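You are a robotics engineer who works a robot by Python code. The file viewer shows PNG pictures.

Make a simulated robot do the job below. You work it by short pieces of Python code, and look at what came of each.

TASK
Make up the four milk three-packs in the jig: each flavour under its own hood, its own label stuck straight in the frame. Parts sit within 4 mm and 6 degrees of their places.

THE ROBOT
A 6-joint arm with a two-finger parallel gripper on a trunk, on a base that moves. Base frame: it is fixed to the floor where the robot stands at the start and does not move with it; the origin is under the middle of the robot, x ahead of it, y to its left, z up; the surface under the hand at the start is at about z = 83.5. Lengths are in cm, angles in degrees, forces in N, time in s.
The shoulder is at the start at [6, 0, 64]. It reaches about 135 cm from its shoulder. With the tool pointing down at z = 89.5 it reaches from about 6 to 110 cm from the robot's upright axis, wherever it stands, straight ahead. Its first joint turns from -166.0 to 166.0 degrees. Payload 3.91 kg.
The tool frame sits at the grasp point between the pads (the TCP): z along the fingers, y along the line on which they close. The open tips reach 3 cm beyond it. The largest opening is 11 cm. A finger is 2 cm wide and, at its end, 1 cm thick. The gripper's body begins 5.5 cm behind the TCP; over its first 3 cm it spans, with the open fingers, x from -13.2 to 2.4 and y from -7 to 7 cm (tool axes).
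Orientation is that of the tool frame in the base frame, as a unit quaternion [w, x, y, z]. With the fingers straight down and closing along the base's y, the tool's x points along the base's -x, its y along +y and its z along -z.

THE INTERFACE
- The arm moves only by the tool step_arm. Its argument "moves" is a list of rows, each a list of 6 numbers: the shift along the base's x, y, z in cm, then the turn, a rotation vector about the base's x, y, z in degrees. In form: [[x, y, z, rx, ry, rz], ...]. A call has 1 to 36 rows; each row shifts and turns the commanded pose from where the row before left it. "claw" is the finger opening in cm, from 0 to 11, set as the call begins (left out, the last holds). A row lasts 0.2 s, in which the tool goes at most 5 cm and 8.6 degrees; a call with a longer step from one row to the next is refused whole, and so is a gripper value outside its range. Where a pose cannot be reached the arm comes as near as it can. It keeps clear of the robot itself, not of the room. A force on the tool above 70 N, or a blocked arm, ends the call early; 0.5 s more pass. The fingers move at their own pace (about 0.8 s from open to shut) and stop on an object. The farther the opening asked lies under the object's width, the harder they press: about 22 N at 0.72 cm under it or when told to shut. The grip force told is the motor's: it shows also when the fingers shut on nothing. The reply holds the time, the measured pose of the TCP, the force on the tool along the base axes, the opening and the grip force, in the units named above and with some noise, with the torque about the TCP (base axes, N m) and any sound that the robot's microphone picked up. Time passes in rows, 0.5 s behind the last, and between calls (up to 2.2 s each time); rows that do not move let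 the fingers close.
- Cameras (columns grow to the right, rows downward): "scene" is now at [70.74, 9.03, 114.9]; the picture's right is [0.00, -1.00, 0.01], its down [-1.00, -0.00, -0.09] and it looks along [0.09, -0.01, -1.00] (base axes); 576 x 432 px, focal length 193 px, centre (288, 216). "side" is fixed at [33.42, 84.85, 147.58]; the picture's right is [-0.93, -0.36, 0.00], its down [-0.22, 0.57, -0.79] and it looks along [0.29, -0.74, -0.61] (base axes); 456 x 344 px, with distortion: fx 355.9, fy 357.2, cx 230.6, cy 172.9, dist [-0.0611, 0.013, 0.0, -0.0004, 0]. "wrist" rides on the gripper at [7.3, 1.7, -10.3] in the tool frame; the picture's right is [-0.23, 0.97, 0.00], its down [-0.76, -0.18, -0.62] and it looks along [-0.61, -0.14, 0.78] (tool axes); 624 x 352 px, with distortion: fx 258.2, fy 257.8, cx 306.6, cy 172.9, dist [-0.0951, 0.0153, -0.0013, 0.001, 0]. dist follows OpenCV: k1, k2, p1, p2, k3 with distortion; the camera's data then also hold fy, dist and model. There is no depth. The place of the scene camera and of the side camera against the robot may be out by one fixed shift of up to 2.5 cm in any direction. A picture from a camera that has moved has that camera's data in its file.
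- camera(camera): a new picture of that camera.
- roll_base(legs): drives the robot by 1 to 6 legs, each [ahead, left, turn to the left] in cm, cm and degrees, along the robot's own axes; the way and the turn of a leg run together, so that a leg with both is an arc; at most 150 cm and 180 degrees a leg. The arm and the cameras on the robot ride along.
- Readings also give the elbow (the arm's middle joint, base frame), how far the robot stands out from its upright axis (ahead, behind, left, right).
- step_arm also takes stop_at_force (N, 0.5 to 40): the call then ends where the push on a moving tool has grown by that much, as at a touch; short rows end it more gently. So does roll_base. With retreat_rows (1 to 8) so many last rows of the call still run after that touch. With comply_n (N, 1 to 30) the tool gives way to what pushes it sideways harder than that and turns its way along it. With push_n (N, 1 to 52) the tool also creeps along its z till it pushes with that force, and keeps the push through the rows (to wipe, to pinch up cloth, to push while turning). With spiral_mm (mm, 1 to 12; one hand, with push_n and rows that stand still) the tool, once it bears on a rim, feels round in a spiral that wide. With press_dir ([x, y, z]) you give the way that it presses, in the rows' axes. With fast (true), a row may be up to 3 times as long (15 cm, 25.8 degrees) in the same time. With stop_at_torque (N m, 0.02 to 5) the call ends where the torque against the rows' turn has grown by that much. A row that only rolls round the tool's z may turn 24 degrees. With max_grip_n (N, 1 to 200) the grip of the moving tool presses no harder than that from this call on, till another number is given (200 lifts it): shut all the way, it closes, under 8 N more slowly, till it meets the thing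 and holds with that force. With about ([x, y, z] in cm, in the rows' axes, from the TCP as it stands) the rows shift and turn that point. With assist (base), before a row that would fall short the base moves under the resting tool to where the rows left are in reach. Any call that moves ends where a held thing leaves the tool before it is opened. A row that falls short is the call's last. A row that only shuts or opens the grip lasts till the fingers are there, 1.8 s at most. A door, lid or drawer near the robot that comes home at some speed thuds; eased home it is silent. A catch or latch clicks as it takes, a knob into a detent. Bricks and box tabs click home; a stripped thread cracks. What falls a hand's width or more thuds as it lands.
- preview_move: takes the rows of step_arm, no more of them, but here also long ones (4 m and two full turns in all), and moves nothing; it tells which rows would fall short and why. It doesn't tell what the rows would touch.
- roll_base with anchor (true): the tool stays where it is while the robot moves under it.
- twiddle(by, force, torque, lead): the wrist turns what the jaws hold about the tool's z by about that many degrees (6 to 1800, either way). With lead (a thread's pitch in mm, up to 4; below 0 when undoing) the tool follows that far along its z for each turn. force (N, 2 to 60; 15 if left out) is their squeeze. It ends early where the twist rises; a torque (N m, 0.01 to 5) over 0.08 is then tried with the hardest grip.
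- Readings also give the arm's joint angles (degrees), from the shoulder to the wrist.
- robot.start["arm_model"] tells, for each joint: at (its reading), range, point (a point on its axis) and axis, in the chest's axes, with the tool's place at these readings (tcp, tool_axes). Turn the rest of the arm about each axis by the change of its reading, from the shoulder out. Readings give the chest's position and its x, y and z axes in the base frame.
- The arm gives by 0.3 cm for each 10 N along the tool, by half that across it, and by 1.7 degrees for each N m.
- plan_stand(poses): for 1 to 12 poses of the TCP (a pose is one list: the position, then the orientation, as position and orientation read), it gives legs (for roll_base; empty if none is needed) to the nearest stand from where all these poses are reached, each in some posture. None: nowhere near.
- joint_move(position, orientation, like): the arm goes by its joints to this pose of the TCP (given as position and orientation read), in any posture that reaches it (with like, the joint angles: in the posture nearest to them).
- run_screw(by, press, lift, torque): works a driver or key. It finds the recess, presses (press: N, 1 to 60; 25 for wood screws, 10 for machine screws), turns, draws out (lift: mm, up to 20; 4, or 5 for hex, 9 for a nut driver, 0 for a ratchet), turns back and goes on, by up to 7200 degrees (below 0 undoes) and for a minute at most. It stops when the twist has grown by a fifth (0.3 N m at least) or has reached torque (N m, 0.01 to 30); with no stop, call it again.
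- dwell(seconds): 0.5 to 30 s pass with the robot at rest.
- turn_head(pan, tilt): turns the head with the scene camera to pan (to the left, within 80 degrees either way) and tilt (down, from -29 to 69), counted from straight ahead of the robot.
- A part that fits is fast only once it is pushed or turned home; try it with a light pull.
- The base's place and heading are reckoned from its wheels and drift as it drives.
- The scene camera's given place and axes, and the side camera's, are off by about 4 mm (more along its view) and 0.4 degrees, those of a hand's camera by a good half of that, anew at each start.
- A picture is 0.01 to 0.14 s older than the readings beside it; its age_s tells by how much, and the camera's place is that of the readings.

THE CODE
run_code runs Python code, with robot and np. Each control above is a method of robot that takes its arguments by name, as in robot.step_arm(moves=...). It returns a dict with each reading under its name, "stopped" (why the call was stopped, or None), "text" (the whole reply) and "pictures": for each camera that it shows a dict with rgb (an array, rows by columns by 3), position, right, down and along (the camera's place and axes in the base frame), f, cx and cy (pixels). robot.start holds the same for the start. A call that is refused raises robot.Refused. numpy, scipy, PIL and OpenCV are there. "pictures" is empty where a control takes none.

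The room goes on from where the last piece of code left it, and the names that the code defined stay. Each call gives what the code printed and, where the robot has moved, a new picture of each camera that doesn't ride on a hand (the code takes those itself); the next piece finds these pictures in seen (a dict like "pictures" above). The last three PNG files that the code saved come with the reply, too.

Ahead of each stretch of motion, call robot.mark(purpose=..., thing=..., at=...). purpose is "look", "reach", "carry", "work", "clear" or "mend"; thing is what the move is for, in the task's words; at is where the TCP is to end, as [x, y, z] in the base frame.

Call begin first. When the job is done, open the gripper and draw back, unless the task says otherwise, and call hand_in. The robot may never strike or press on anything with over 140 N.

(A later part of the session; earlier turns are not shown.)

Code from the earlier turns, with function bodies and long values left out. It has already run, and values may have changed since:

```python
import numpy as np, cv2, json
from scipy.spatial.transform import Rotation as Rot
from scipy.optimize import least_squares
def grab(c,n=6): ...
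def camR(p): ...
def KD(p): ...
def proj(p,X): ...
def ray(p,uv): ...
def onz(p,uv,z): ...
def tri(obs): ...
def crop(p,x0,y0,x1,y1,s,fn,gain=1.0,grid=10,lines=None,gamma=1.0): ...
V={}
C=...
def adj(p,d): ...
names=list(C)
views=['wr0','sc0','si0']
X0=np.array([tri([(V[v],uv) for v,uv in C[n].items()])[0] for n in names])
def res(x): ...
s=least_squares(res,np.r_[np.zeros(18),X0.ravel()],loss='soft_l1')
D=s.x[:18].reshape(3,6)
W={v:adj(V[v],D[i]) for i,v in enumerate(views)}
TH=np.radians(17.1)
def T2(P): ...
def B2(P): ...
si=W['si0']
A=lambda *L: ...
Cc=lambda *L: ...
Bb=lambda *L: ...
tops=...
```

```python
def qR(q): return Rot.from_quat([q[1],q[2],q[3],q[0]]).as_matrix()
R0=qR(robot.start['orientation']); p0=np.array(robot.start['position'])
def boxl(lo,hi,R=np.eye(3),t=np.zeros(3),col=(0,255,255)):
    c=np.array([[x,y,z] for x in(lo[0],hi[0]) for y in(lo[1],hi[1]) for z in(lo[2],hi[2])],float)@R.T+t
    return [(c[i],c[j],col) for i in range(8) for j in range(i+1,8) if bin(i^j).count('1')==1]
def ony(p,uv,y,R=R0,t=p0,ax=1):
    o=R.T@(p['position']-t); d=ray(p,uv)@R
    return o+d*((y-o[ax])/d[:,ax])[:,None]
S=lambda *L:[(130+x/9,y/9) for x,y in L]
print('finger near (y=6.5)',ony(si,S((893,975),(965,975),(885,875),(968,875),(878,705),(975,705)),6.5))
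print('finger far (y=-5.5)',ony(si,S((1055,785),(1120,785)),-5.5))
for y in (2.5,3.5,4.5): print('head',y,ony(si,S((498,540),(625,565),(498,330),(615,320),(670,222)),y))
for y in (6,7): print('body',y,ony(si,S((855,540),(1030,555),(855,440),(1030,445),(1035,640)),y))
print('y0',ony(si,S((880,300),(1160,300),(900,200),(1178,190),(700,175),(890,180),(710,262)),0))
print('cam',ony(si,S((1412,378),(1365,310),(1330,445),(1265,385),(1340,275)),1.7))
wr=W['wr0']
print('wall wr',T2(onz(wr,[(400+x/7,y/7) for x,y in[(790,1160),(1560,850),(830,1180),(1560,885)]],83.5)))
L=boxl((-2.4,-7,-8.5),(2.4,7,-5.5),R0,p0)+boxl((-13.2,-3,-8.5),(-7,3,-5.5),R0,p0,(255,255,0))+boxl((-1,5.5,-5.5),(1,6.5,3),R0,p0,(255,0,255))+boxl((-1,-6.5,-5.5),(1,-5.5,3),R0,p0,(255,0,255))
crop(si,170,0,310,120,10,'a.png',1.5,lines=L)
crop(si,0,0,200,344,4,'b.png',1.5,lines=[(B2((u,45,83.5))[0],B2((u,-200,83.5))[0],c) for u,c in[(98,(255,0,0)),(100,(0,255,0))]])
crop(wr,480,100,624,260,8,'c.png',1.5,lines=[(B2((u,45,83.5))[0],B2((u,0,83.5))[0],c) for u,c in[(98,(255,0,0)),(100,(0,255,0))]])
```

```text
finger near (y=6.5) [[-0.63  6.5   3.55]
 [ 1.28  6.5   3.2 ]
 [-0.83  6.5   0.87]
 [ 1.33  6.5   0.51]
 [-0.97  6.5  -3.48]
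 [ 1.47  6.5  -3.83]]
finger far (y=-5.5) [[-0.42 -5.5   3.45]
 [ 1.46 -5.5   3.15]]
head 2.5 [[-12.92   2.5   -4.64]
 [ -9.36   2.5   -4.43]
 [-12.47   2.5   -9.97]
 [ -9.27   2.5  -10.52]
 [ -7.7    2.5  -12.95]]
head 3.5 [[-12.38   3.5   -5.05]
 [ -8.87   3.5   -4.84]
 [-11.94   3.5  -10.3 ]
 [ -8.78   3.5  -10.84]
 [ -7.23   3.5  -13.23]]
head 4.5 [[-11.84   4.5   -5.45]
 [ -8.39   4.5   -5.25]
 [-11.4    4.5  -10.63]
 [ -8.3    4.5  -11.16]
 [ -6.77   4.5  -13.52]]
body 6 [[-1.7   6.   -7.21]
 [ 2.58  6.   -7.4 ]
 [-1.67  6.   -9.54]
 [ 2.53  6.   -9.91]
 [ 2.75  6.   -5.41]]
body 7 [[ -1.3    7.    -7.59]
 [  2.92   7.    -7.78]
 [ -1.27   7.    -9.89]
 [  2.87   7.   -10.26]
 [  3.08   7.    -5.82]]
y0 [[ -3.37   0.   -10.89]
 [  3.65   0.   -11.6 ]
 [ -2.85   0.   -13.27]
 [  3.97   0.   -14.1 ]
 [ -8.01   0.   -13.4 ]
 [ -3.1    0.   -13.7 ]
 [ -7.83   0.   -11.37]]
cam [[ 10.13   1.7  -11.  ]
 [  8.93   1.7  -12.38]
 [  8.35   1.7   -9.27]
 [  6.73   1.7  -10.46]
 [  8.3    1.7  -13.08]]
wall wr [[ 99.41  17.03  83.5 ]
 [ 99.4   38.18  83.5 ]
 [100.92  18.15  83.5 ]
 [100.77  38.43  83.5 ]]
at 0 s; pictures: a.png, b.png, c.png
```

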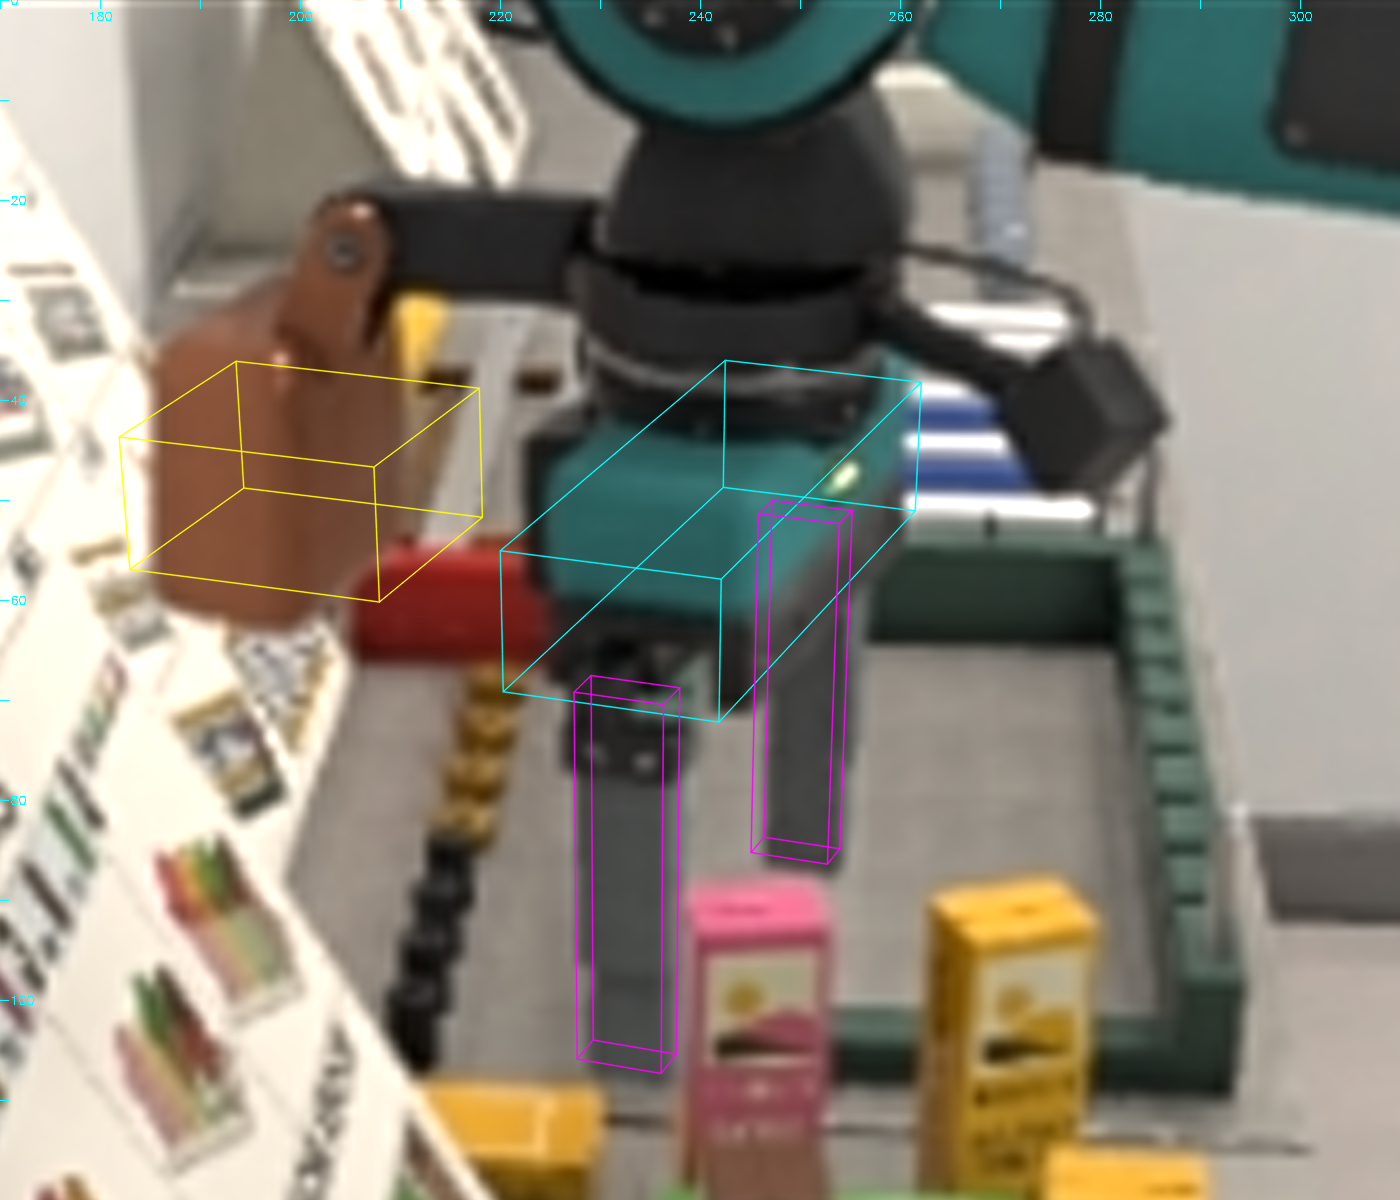

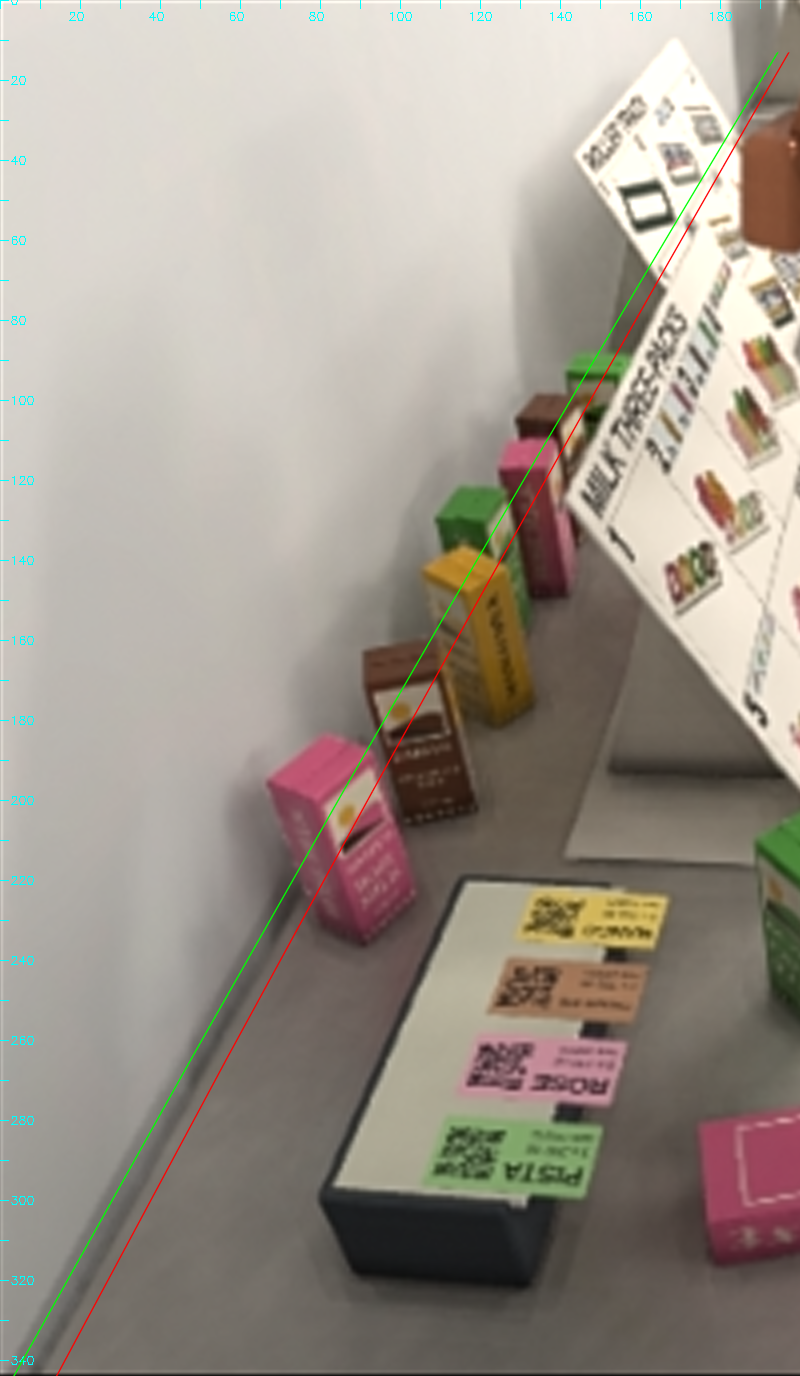

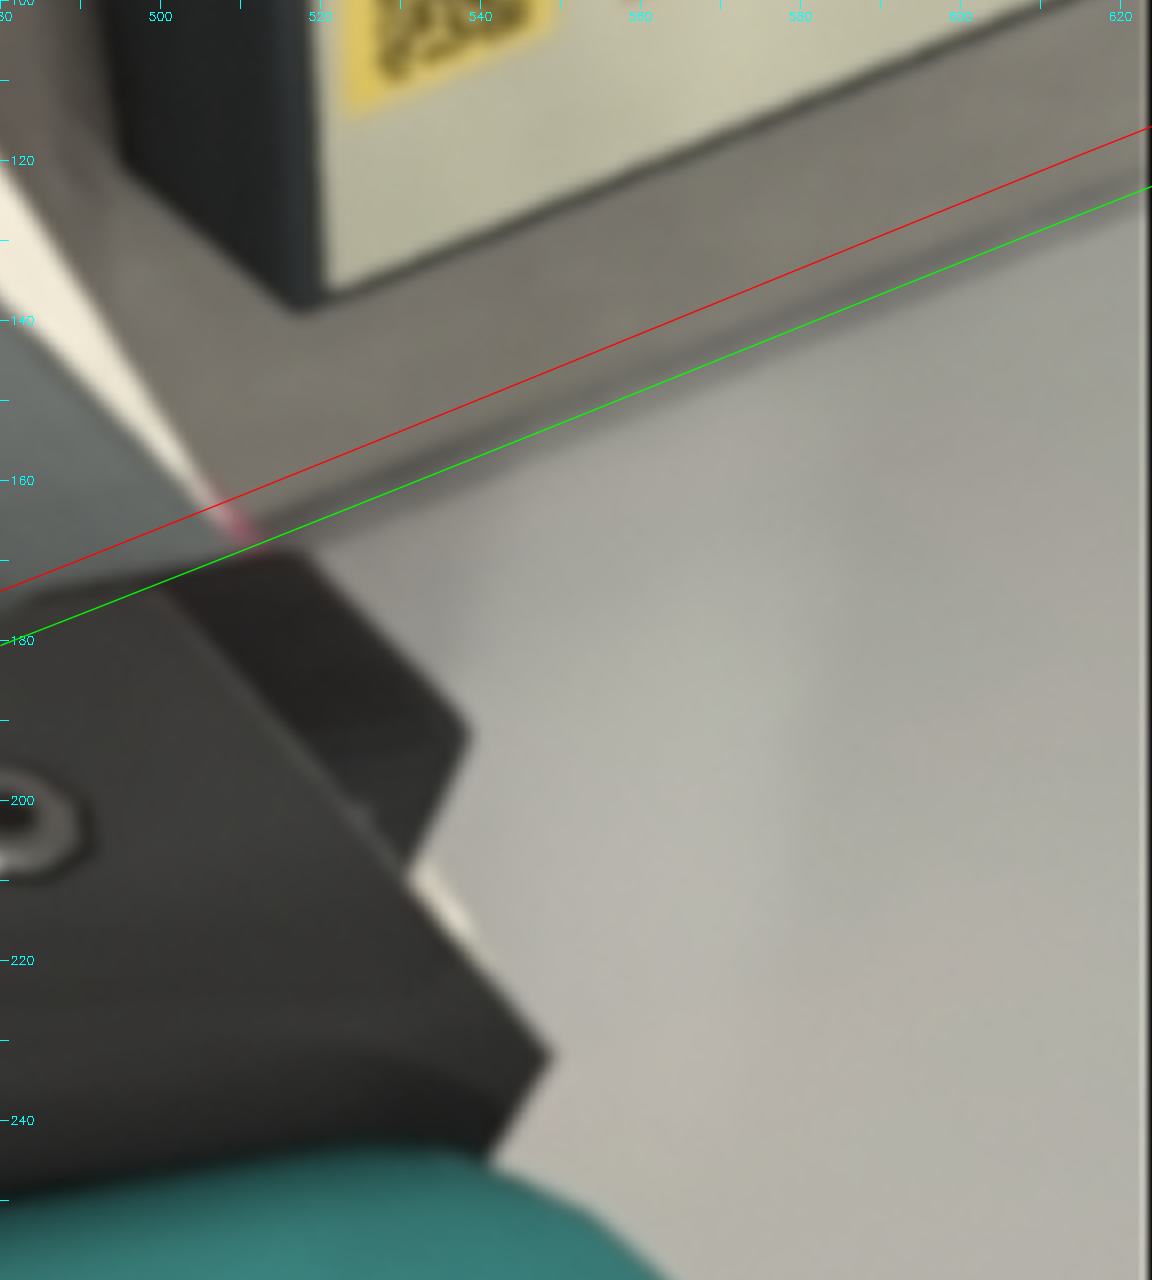

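```python
import time
AM=robot.start['arm_model']; JI=[0,1,3,4,5,6]
AP=np.array(AM['point'])[JI]; AA=np.array(AM['axis'])[JI]; AA/=np.linalg.norm(AA,axis=1,keepdims=True)
AT=np.array(AM['at'])[JI]; RNG=np.array(AM['range'])[JI]
CH={'p':np.array(robot.start['chest position']),'R':np.array(robot.start['chest axes']).T}
def rv(a,th):
    K=np.array([[0,-a[2],a[1]],[a[2],0,-a[0]],[-a[1],a[0],0]]); return np.eye(3)+np.sin(th)*K+(1-np.cos(th))*K@K
def fk(q,ch=None):
    ch=ch or CH; R=ch['R'].copy(); t=ch['p'].copy(); Ts=[]
    for i in range(6):
        Ri=rv(AA[i],np.radians(q[i]-AT[i])); t=t+R@(AP[i]-Ri@AP[i]); R=R@Ri; Ts.append((R,t))
    return R@np.array(AM['tcp'])+t, R@np.array(AM['tool_axes']).T, Ts
def ik(p,R,q0,ch=None):
    q=np.array(q0,float)
    for it in range(60):
        pp,RR,Ts=fk(q,ch); e=np.r_[p-pp,30*Rot.from_matrix(R@RR.T).as_rotvec()]
        if np.linalg.norm(e)<1e-3: break
        J=np.zeros((6,6))
        for i in range(6):
            a=Ts[i][0]@AA[i]; o=Ts[i][0]@AP[i]+Ts[i][1]; J[:3,i]=np.cross(a,pp-o); J[3:,i]=30*a
        dq=np.degrees(np.linalg.solve(J.T@J+0.5*np.eye(6),J.T@e)); m=np.abs(dq).max()
        q=np.clip(q+dq*min(1,15/m),RNG[:,0],RNG[:,1])
    return q,np.linalg.norm(e)
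def Rz(a): return rv(np.array([0,0,1.]),np.radians(a))
RT=lambda: Rz(np.degrees(TH))
def Rdown(phi):
    "tool down, tool x at table angle phi; in table axes"
    c,s_=np.cos(np.radians(phi)),np.sin(np.radians(phi)); return np.array([[c,s_,0],[s_,-c,0],[0,0,-1.]])
q0=np.array(robot.start['joint angles'])[JI]; print(fk(q0)[:2])
# forearm outline in the side picture
def fore(q,ch=None):
    Ts=fk(q,ch)[2]; w=Ts[3][0]@AP[4]+Ts[3][1]; a=Ts[3][0]@AA[3]; return w,a
w,a=fore(q0); print(w,a)
for du,dv in[(0,0),(6,-6)]:
    ch={'p':CH['p']+B2((du,dv,0))[0],'R':CH['R']}
    for n,(u,v) in {'P1':(93.9,11.3),'B1':(92.9,1.4),'Y1':(92.3,-9.3),'G1':(94.5,-17.7),'P2':(92.7,-25.4),'B2':(93.2,-33.2),'G2':(91.3,-41.8)}.items():
        q,e=ik(B2((u,v,95.7))[0],RT()@Rdown(90),q0,ch); w,a=fore(q,ch); w=T2(w)[0];a=T2(a)[0]
        t=(w[0]-79.8)/a[0]; P_=w-a*t
        q2,e2=ik(B2((85,v,124))[0],RT()@Rdown(90),q,ch)
        print(du,n,q.round(0),round(e,2),'axis over sign',P_,round(t,1),'| lift',q2.round(0),round(e2,2))
w,a=fore(q0)
L=[(w-a*t+np.array([0,0,dz]),w-a*(t+5)+np.array([0,0,dz]),(255,255,0)) for t in range(0,50,10) for dz in(0,)]
crop(si,220,0,456,344,4,'a.png',1.3,lines=L)
```

```text
(array([ 58.36,   9.1 , 113.44]), array([[-1., -0.,  0.],
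       [-0.,  1.,  0.],
       [-0.,  0., -1.]]))
[ 58.32   9.1  133.94] [0.98 0.17 0.11]
0 P1 [-26.  31.  60.   0.  89.  98.] 0.0 axis over sign [ 79.8    9.2  116.44] 14.3 | lift [-26.  36.  19.   0. 115.  99.] 6.52
0 B1 [-19.  29.  64.   0.  88.  92.] 0.0 axis over sign [ 79.8    0.92 116.74] 13.1 | lift [-19.  32.  26.   0. 115.  92.] 4.39
0 Y1 [-12.  28.  64.   0.  87.  85.] 0.0 axis over sign [ 79.8   -8.22 116.77] 12.6 | lift [-12.  33.  24.   0. 115.  85.] 4.86
0 G1 [-7. 32. 58.  0. 90. 80.] 0.0 axis over sign [ 79.8  -15.07 116.23] 14.9 | lift [ -6.  39.  12.   0. 115.  79.] 9.46
0 P2 [-2. 32. 58.  0. 90. 75.] 0.0 axis over sign [ 79.8  -21.9  116.24] 13.4 | lift [ -1.  42.   9.   0. 115.  73.] 4.24
0 B2 [ 3. 36. 52.  0. 92. 70.] 0.0 axis over sign [ 79.8  -28.39 115.61] 14.3 | lift [  5.  45.   2.   0. 115.  68.] 7.03
0 G2 [ 8. 38. 48.  0. 94. 65.] 0.0 axis over sign [ 79.8  -36.43 115.31] 12.7 | lift [ 10.  38.  19.   0. 109.  63.] 8.54
6 P1 [-30.  25.  69.   0.  86. 103.] 0.0 axis over sign [ 79.8    8.02 117.27] 14.5 | lift [-32.  25.  39.   0. 115. 105.] 0.93
6 B1 [-24.  22.  73.   0.  84.  96.] 0.0 axis over sign [ 79.8   -0.09 117.52] 13.3 | lift [-24.  22.  44.   0. 115.  97.] 0.0
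6 Y1 [-16.  21.  75.   0.  84.  89.] 0.0 axis over sign [ 79.8   -9.07 117.57] 12.6 | lift [-16.  21.  45.   0. 114.  89.] 0.0
6 G1 [-10.  24.  71.   0.  85.  83.] 0.0 axis over sign [ 79.8  -15.94 117.44] 14.9 | lift [ -9.  22.  43.   0. 115.  82.] 0.0
6 P2 [-5. 24. 71.  0. 85. 78.] 0.0 axis over sign [ 79.8  -22.6  117.37] 13.3 | lift [ -4.  24.  40.   0. 115.  76.] 0.7
6 B2 [ 0. 26. 67.  0. 86. 73.] 0.0 axis over sign [ 79.8  -29.03 117.09] 14.1 | lift [  2.  28.  33.   0. 115.  71.] 2.33
6 G2 [ 6. 28. 65.  0. 87. 67.] 0.0 axis over sign [ 79.8  -36.89 116.82] 12.5 | lift [  8.  39.  11.   0. 115.  65.] 9.02
at 0 s; pictures: a.png
```

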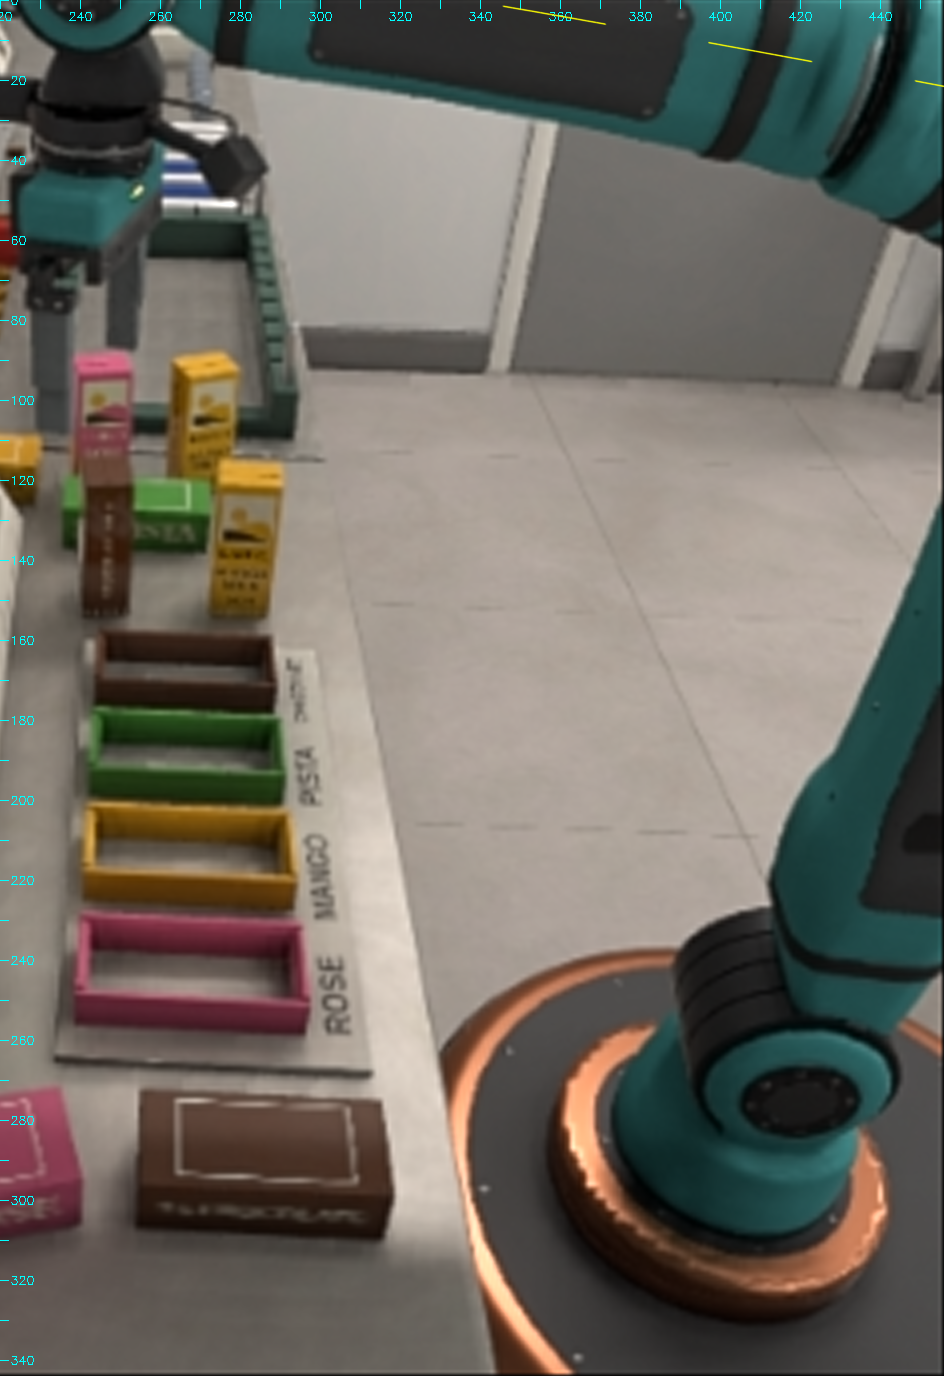

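```python
w,a=fore(q0)
for uv in[(262,4),(268,12),(275,15.5),(300,21),(350,31),(397,39),(425,45)]:
    d=ray(si,uv)[0]; o=si['position']; n=np.cross(d,a); n/=np.linalg.norm(n)
    t=np.linalg.lstsq(np.c_[d,a],w-o,rcond=None)[0]
    print(uv,'r',round(abs((w-o)@n),2),'from wrist',round(t[1],1))
for uv in[(243,12.7),(226,3),(258,3)]:
    d=ray(si,uv)[0]; o=si['position']; print('housing ray dist',np.linalg.norm(np.cross(w-o,d)))
# sign plane from scene + side: left edge, and panel lines
sc=W['sc0']
pts={'l_line':{'sc0':(35.5,105),'si0':(166,118.5)},}
for n,o in {'div12':[(sc,(35.5,105)),(si,(163.5,113))],'div23':[(sc,(259,44)),(si,(171,96))],'mid1':[(sc,(194,241)),(si,(192.5,157))]}.items():
    X,e=tri(o); print(n,T2(X),e)
crop(si,135,50,235,220,9,'a.png',1.1)
crop(sc,0,0,576,320,3,'b.png',1.2,grid=20)
```

```text
(262, 4) r 2.96 from wrist 4.0
(268, 12) r 4.25 from wrist 5.4
(275, 15.5) r 4.68 from wrist 7.0
(300, 21) r 4.91 from wrist 12.1
(350, 31) r 5.13 from wrist 22.2
(397, 39) r 5.02 from wrist 31.6
(425, 45) r 5.16 from wrist 37.2
housing ray dist 5.161567804532123
housing ray dist 5.044992868313088
housing ray dist 4.264126098266005
div12 [[ 77.42  -5.18 106.83]] [array([7.1, 9.8]), array([-1.2, -1.1])]
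div23 [[ 77.67 -15.22 106.57]] [array([ 1. , 12.8]), array([-1.2, -1.4])]
mid1 [[71.12 -4.58 94.52]] [array([1. , 2.2]), array([-1. , -0.1])]
at 0 s; pictures: a.png, b.png
```

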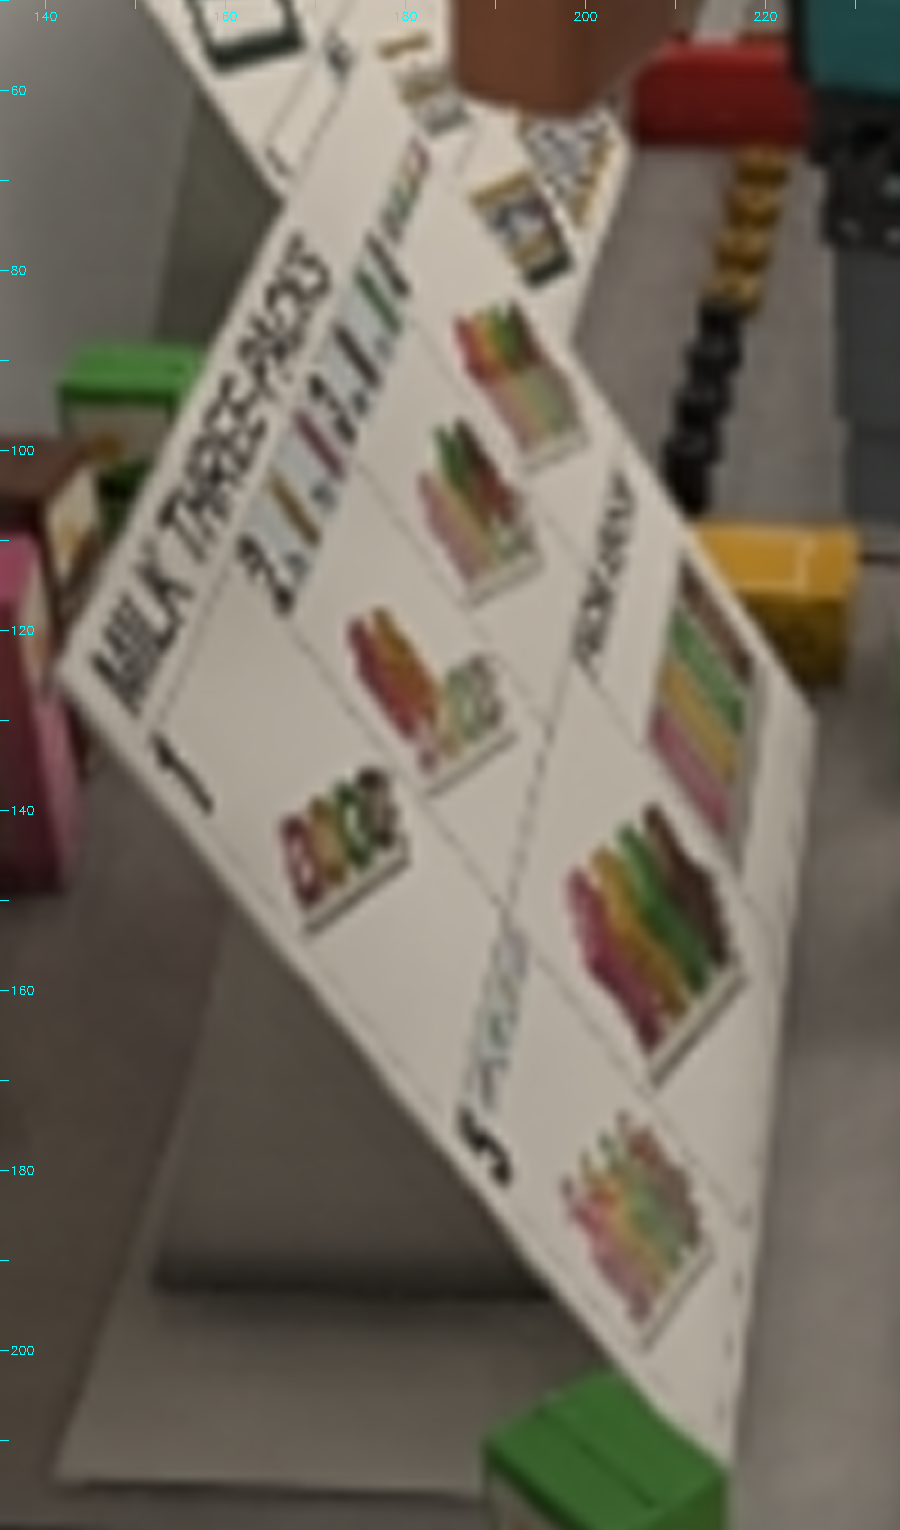

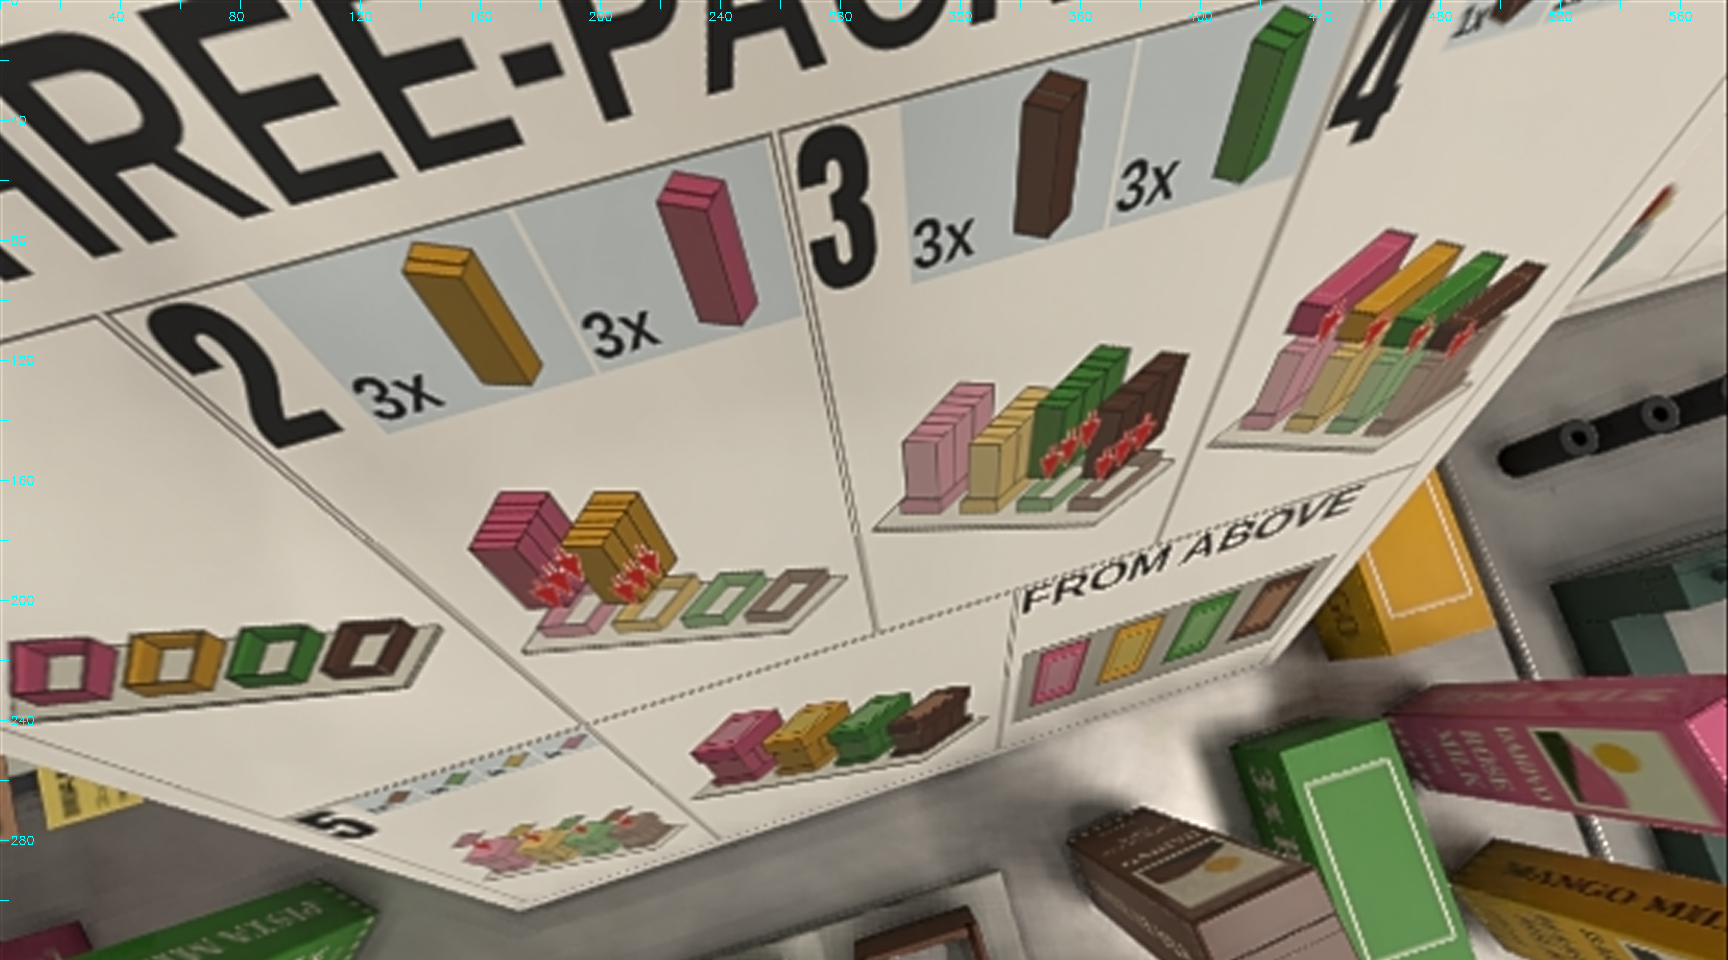

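```python
robot.mark(purpose='look',thing='jig and cartons',at=[58.6,9.1,113.2])
r=robot.turn_head(pan=0,tilt=32)
print(r['text'])
V['sc1']=grab('scene',8); V['si1']=grab('side',8)
print({k:v for k,v in V['sc1'].items() if k not in('rgb','rd')})
crop(V['sc1'],0,0,576,432,3,'a.png',1.2,grid=20)
crop(V['si1'],170,0,310,120,8,'b.png',1.5)
```

```text
time: 1.4
position: [58.66, 9.16, 113.19]
orientation: [-0.001, 0.0, 1.0, 0.0]
ft_force: [-0.2, 0.2, -0.8]
ft_torque: [-0.01, 0.0, 0.02]
finger_gap: 10.99
finger_force: 0.0
joint angles: [-9.9, -5.2, 0.0, 89.0, 0.0, 96.2, 9.9]
elbow: [5.18, 0.14, 123.58]
robot x, y, heading: [-0.19, -0.11, -0.1]
stands out: [69.7, 30.5, 30.5, 30.5]
chest position: [6.14, -0.03, 63.9]
chest axes: [[1.0, 0.0, -0.0025], [0.0, 1.0, -0.0003], [0.0025, 0.0003, 1.0]]
head pan, tilt: [0.0, 30.2]
{'position': array([ 63.51,   9.18, 114.93]), 'right': array([ 0., -1.,  0.]), 'down': array([-0.86,  0.  ,  0.5 ]), 'along': array([-0.5 , -0.  , -0.86]), 'f': 193.0, 'cx': 288.0, 'cy': 216.0, 'age_s': 0.014, 'name': 'scene'}
at 1 s; pictures: scene, side, a.png, b.png
```

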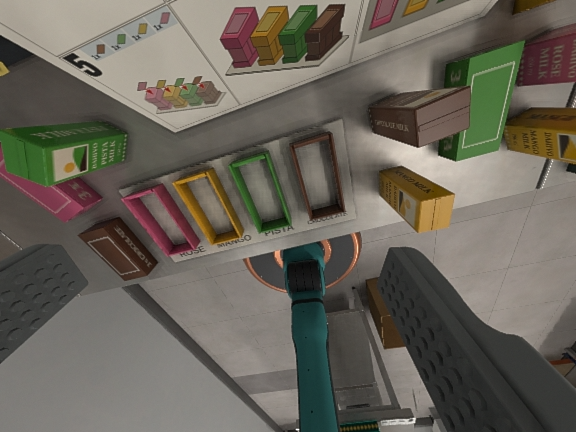

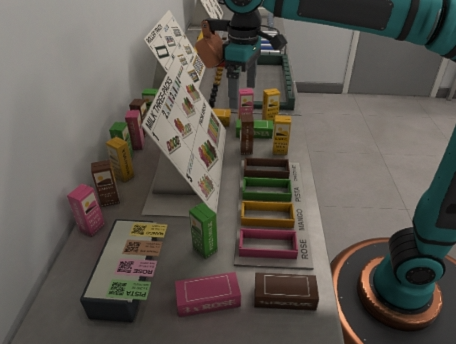

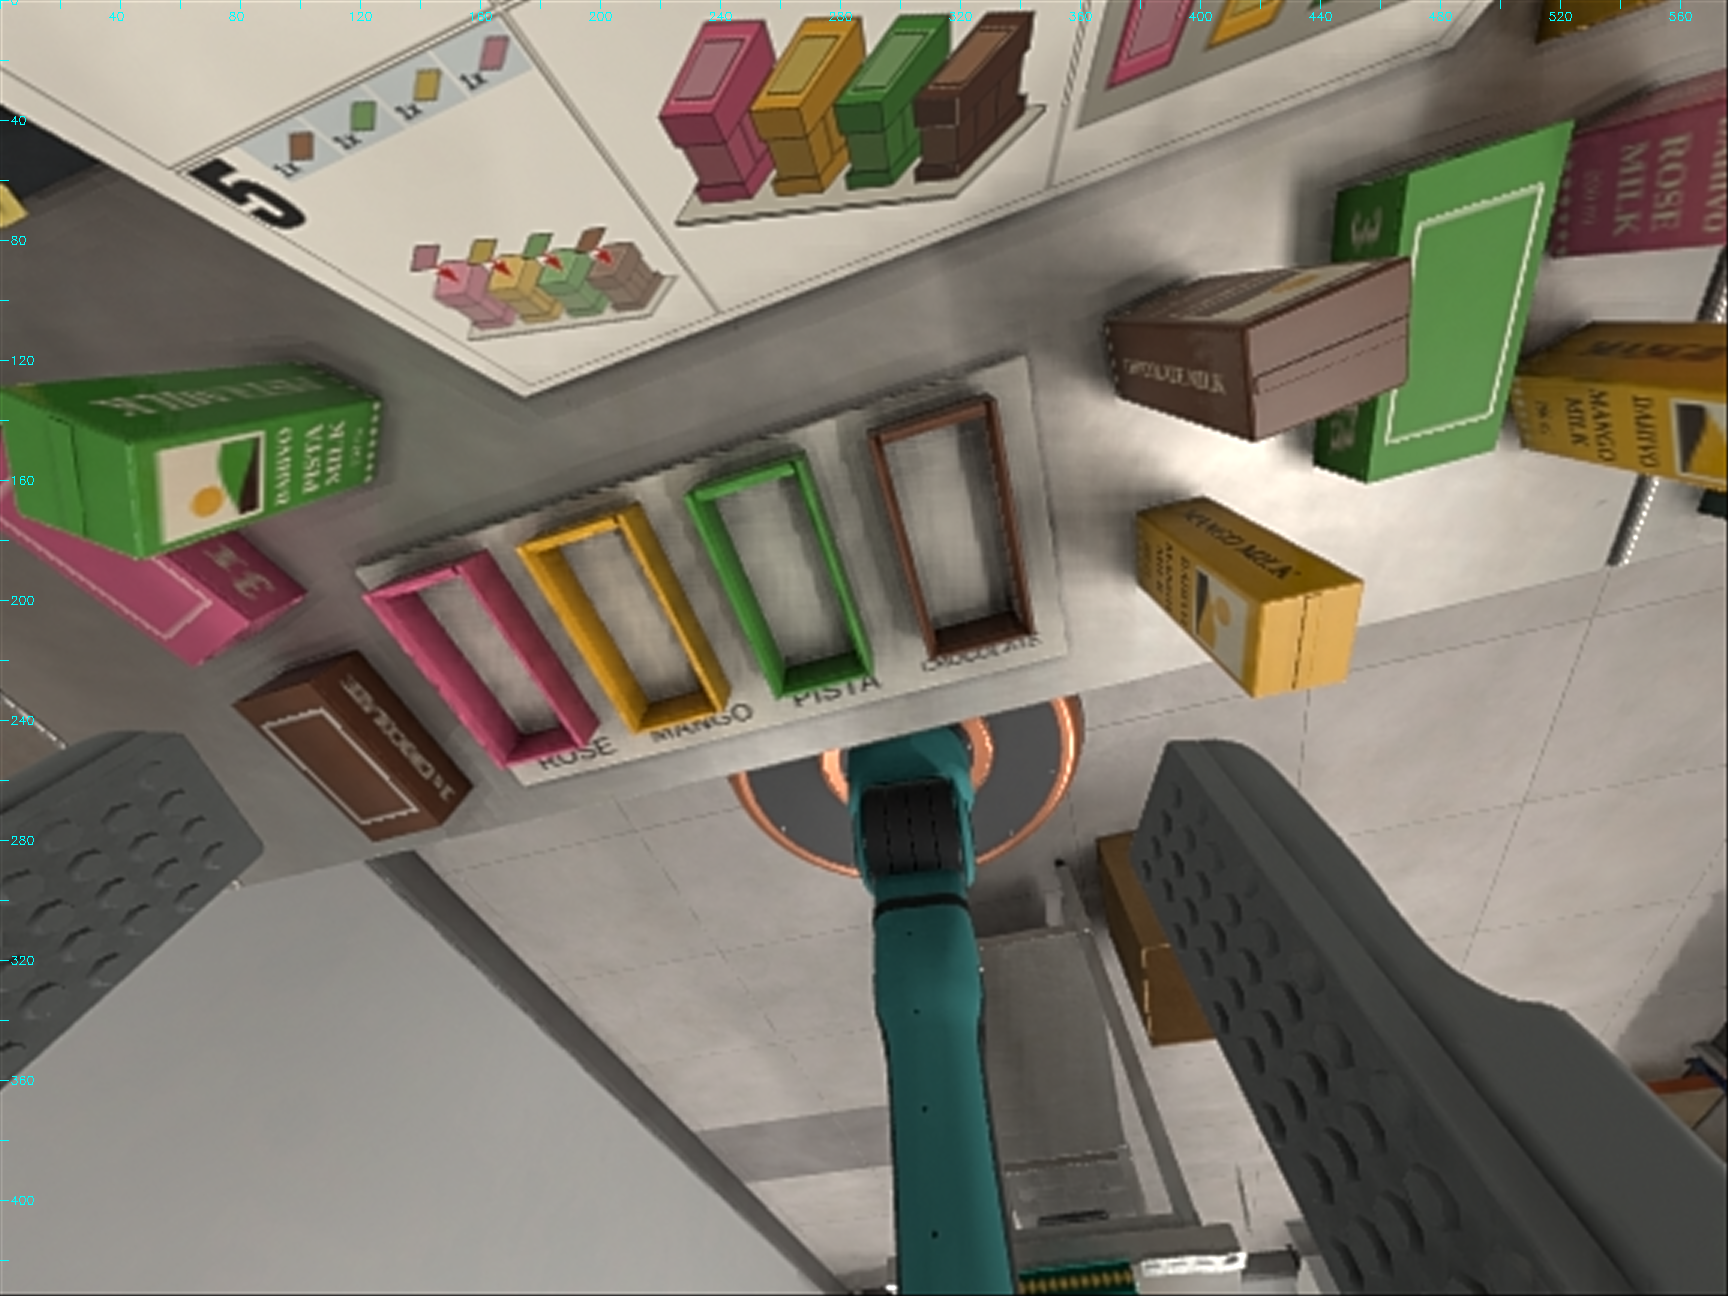

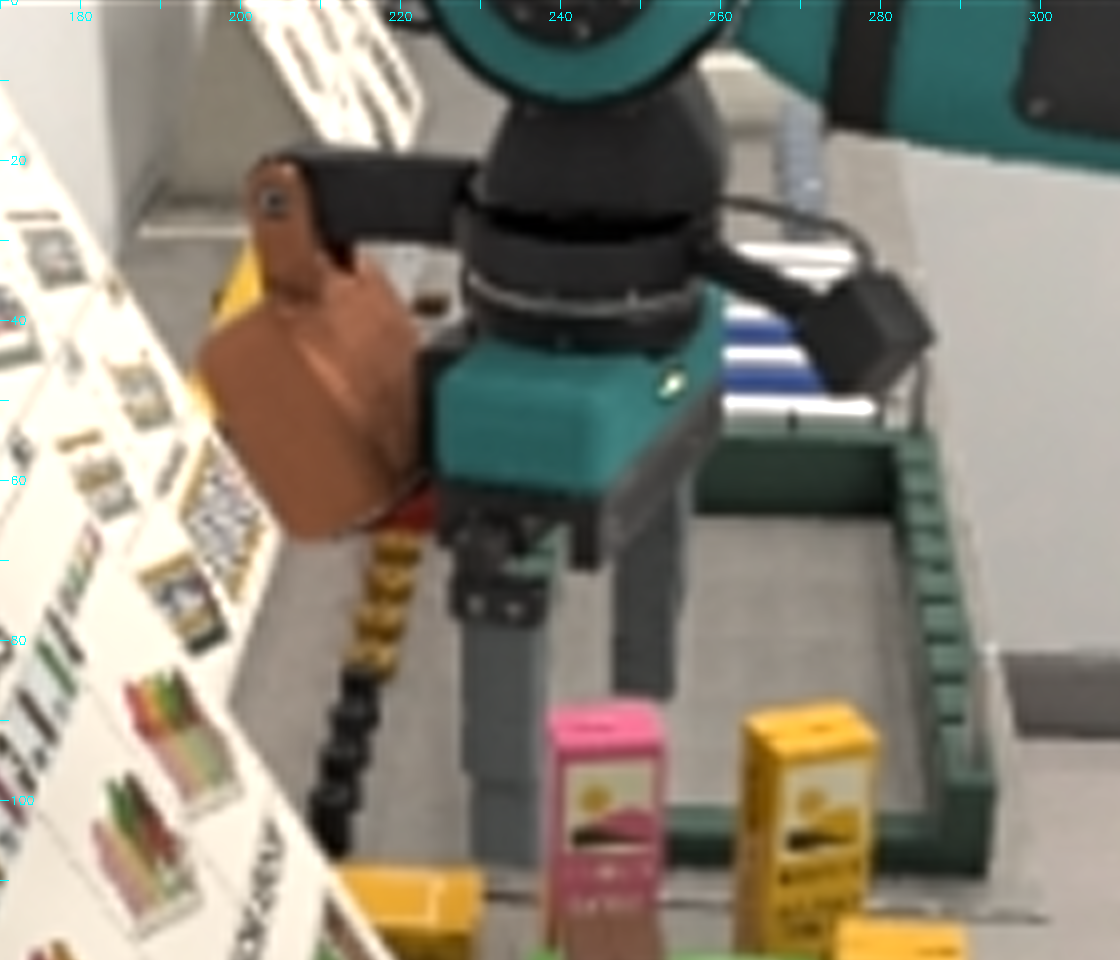

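```python
d=B2((6,-7,0))[0]; print(d)
robot.mark(purpose='reach',thing='mango carton',at=[58.6+d[0],9.1+d[1],113.2])
r=robot.roll_base(legs=[[float(d[0]),float(d[1]),0]])
print(r['text']); last=r
V['sc2']=grab('scene',8); V['si2']=grab('side',12); V['wr2']=grab('wrist',8)
for k in('sc2','si2','wr2'): print({k:v for k,v in V[k].items() if k in('position','right','along')})
crop(V['sc2'],0,0,576,432,3,'a.png',1.2,grid=20)
crop(V['wr2'],0,0,624,352,3,'b.png',1.2,grid=20)
```

```text
[ 7.79 -4.93  0.  ]
time: 2.8
position: [66.78, 4.11, 113.22]
orientation: [-0.001, 0.0, 1.0, 0.0]
ft_force: [-0.5, 0.0, 0.3]
ft_torque: [-0.02, 0.03, -0.01]
finger_gap: 10.99
finger_force: 0.0
joint angles: [-9.9, -5.1, 0.0, 89.0, 0.0, 96.2, 9.9]
elbow: [13.43, -5.02, 123.56]
robot x, y, heading: [7.83, -5.01, 0.1]
stands out: [69.7, 30.5, 30.5, 30.5]
chest position: [14.18, -5.0, 63.96]
chest axes: [[1.0, -0.0007, -0.0027], [0.0007, 1.0, -0.0003], [0.0027, 0.0003, 1.0]]
head pan, tilt: [0.0, 30.2]
{'position': array([ 71.54,   4.19, 114.91]), 'right': array([-0., -1.,  0.]), 'along': array([-0.51, -0.  , -0.86])}
{'position': array([ 33.42,  84.85, 147.58]), 'right': array([-0.93, -0.36,  0.  ]), 'along': array([ 0.29, -0.74, -0.61])}
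{'position': array([ 59.41,   6.01, 123.56]), 'right': array([ 0.23,  0.97, -0.  ]), 'along': array([ 0.6 , -0.14, -0.78])}
at 3 s; pictures: scene, side, a.png, b.png
```

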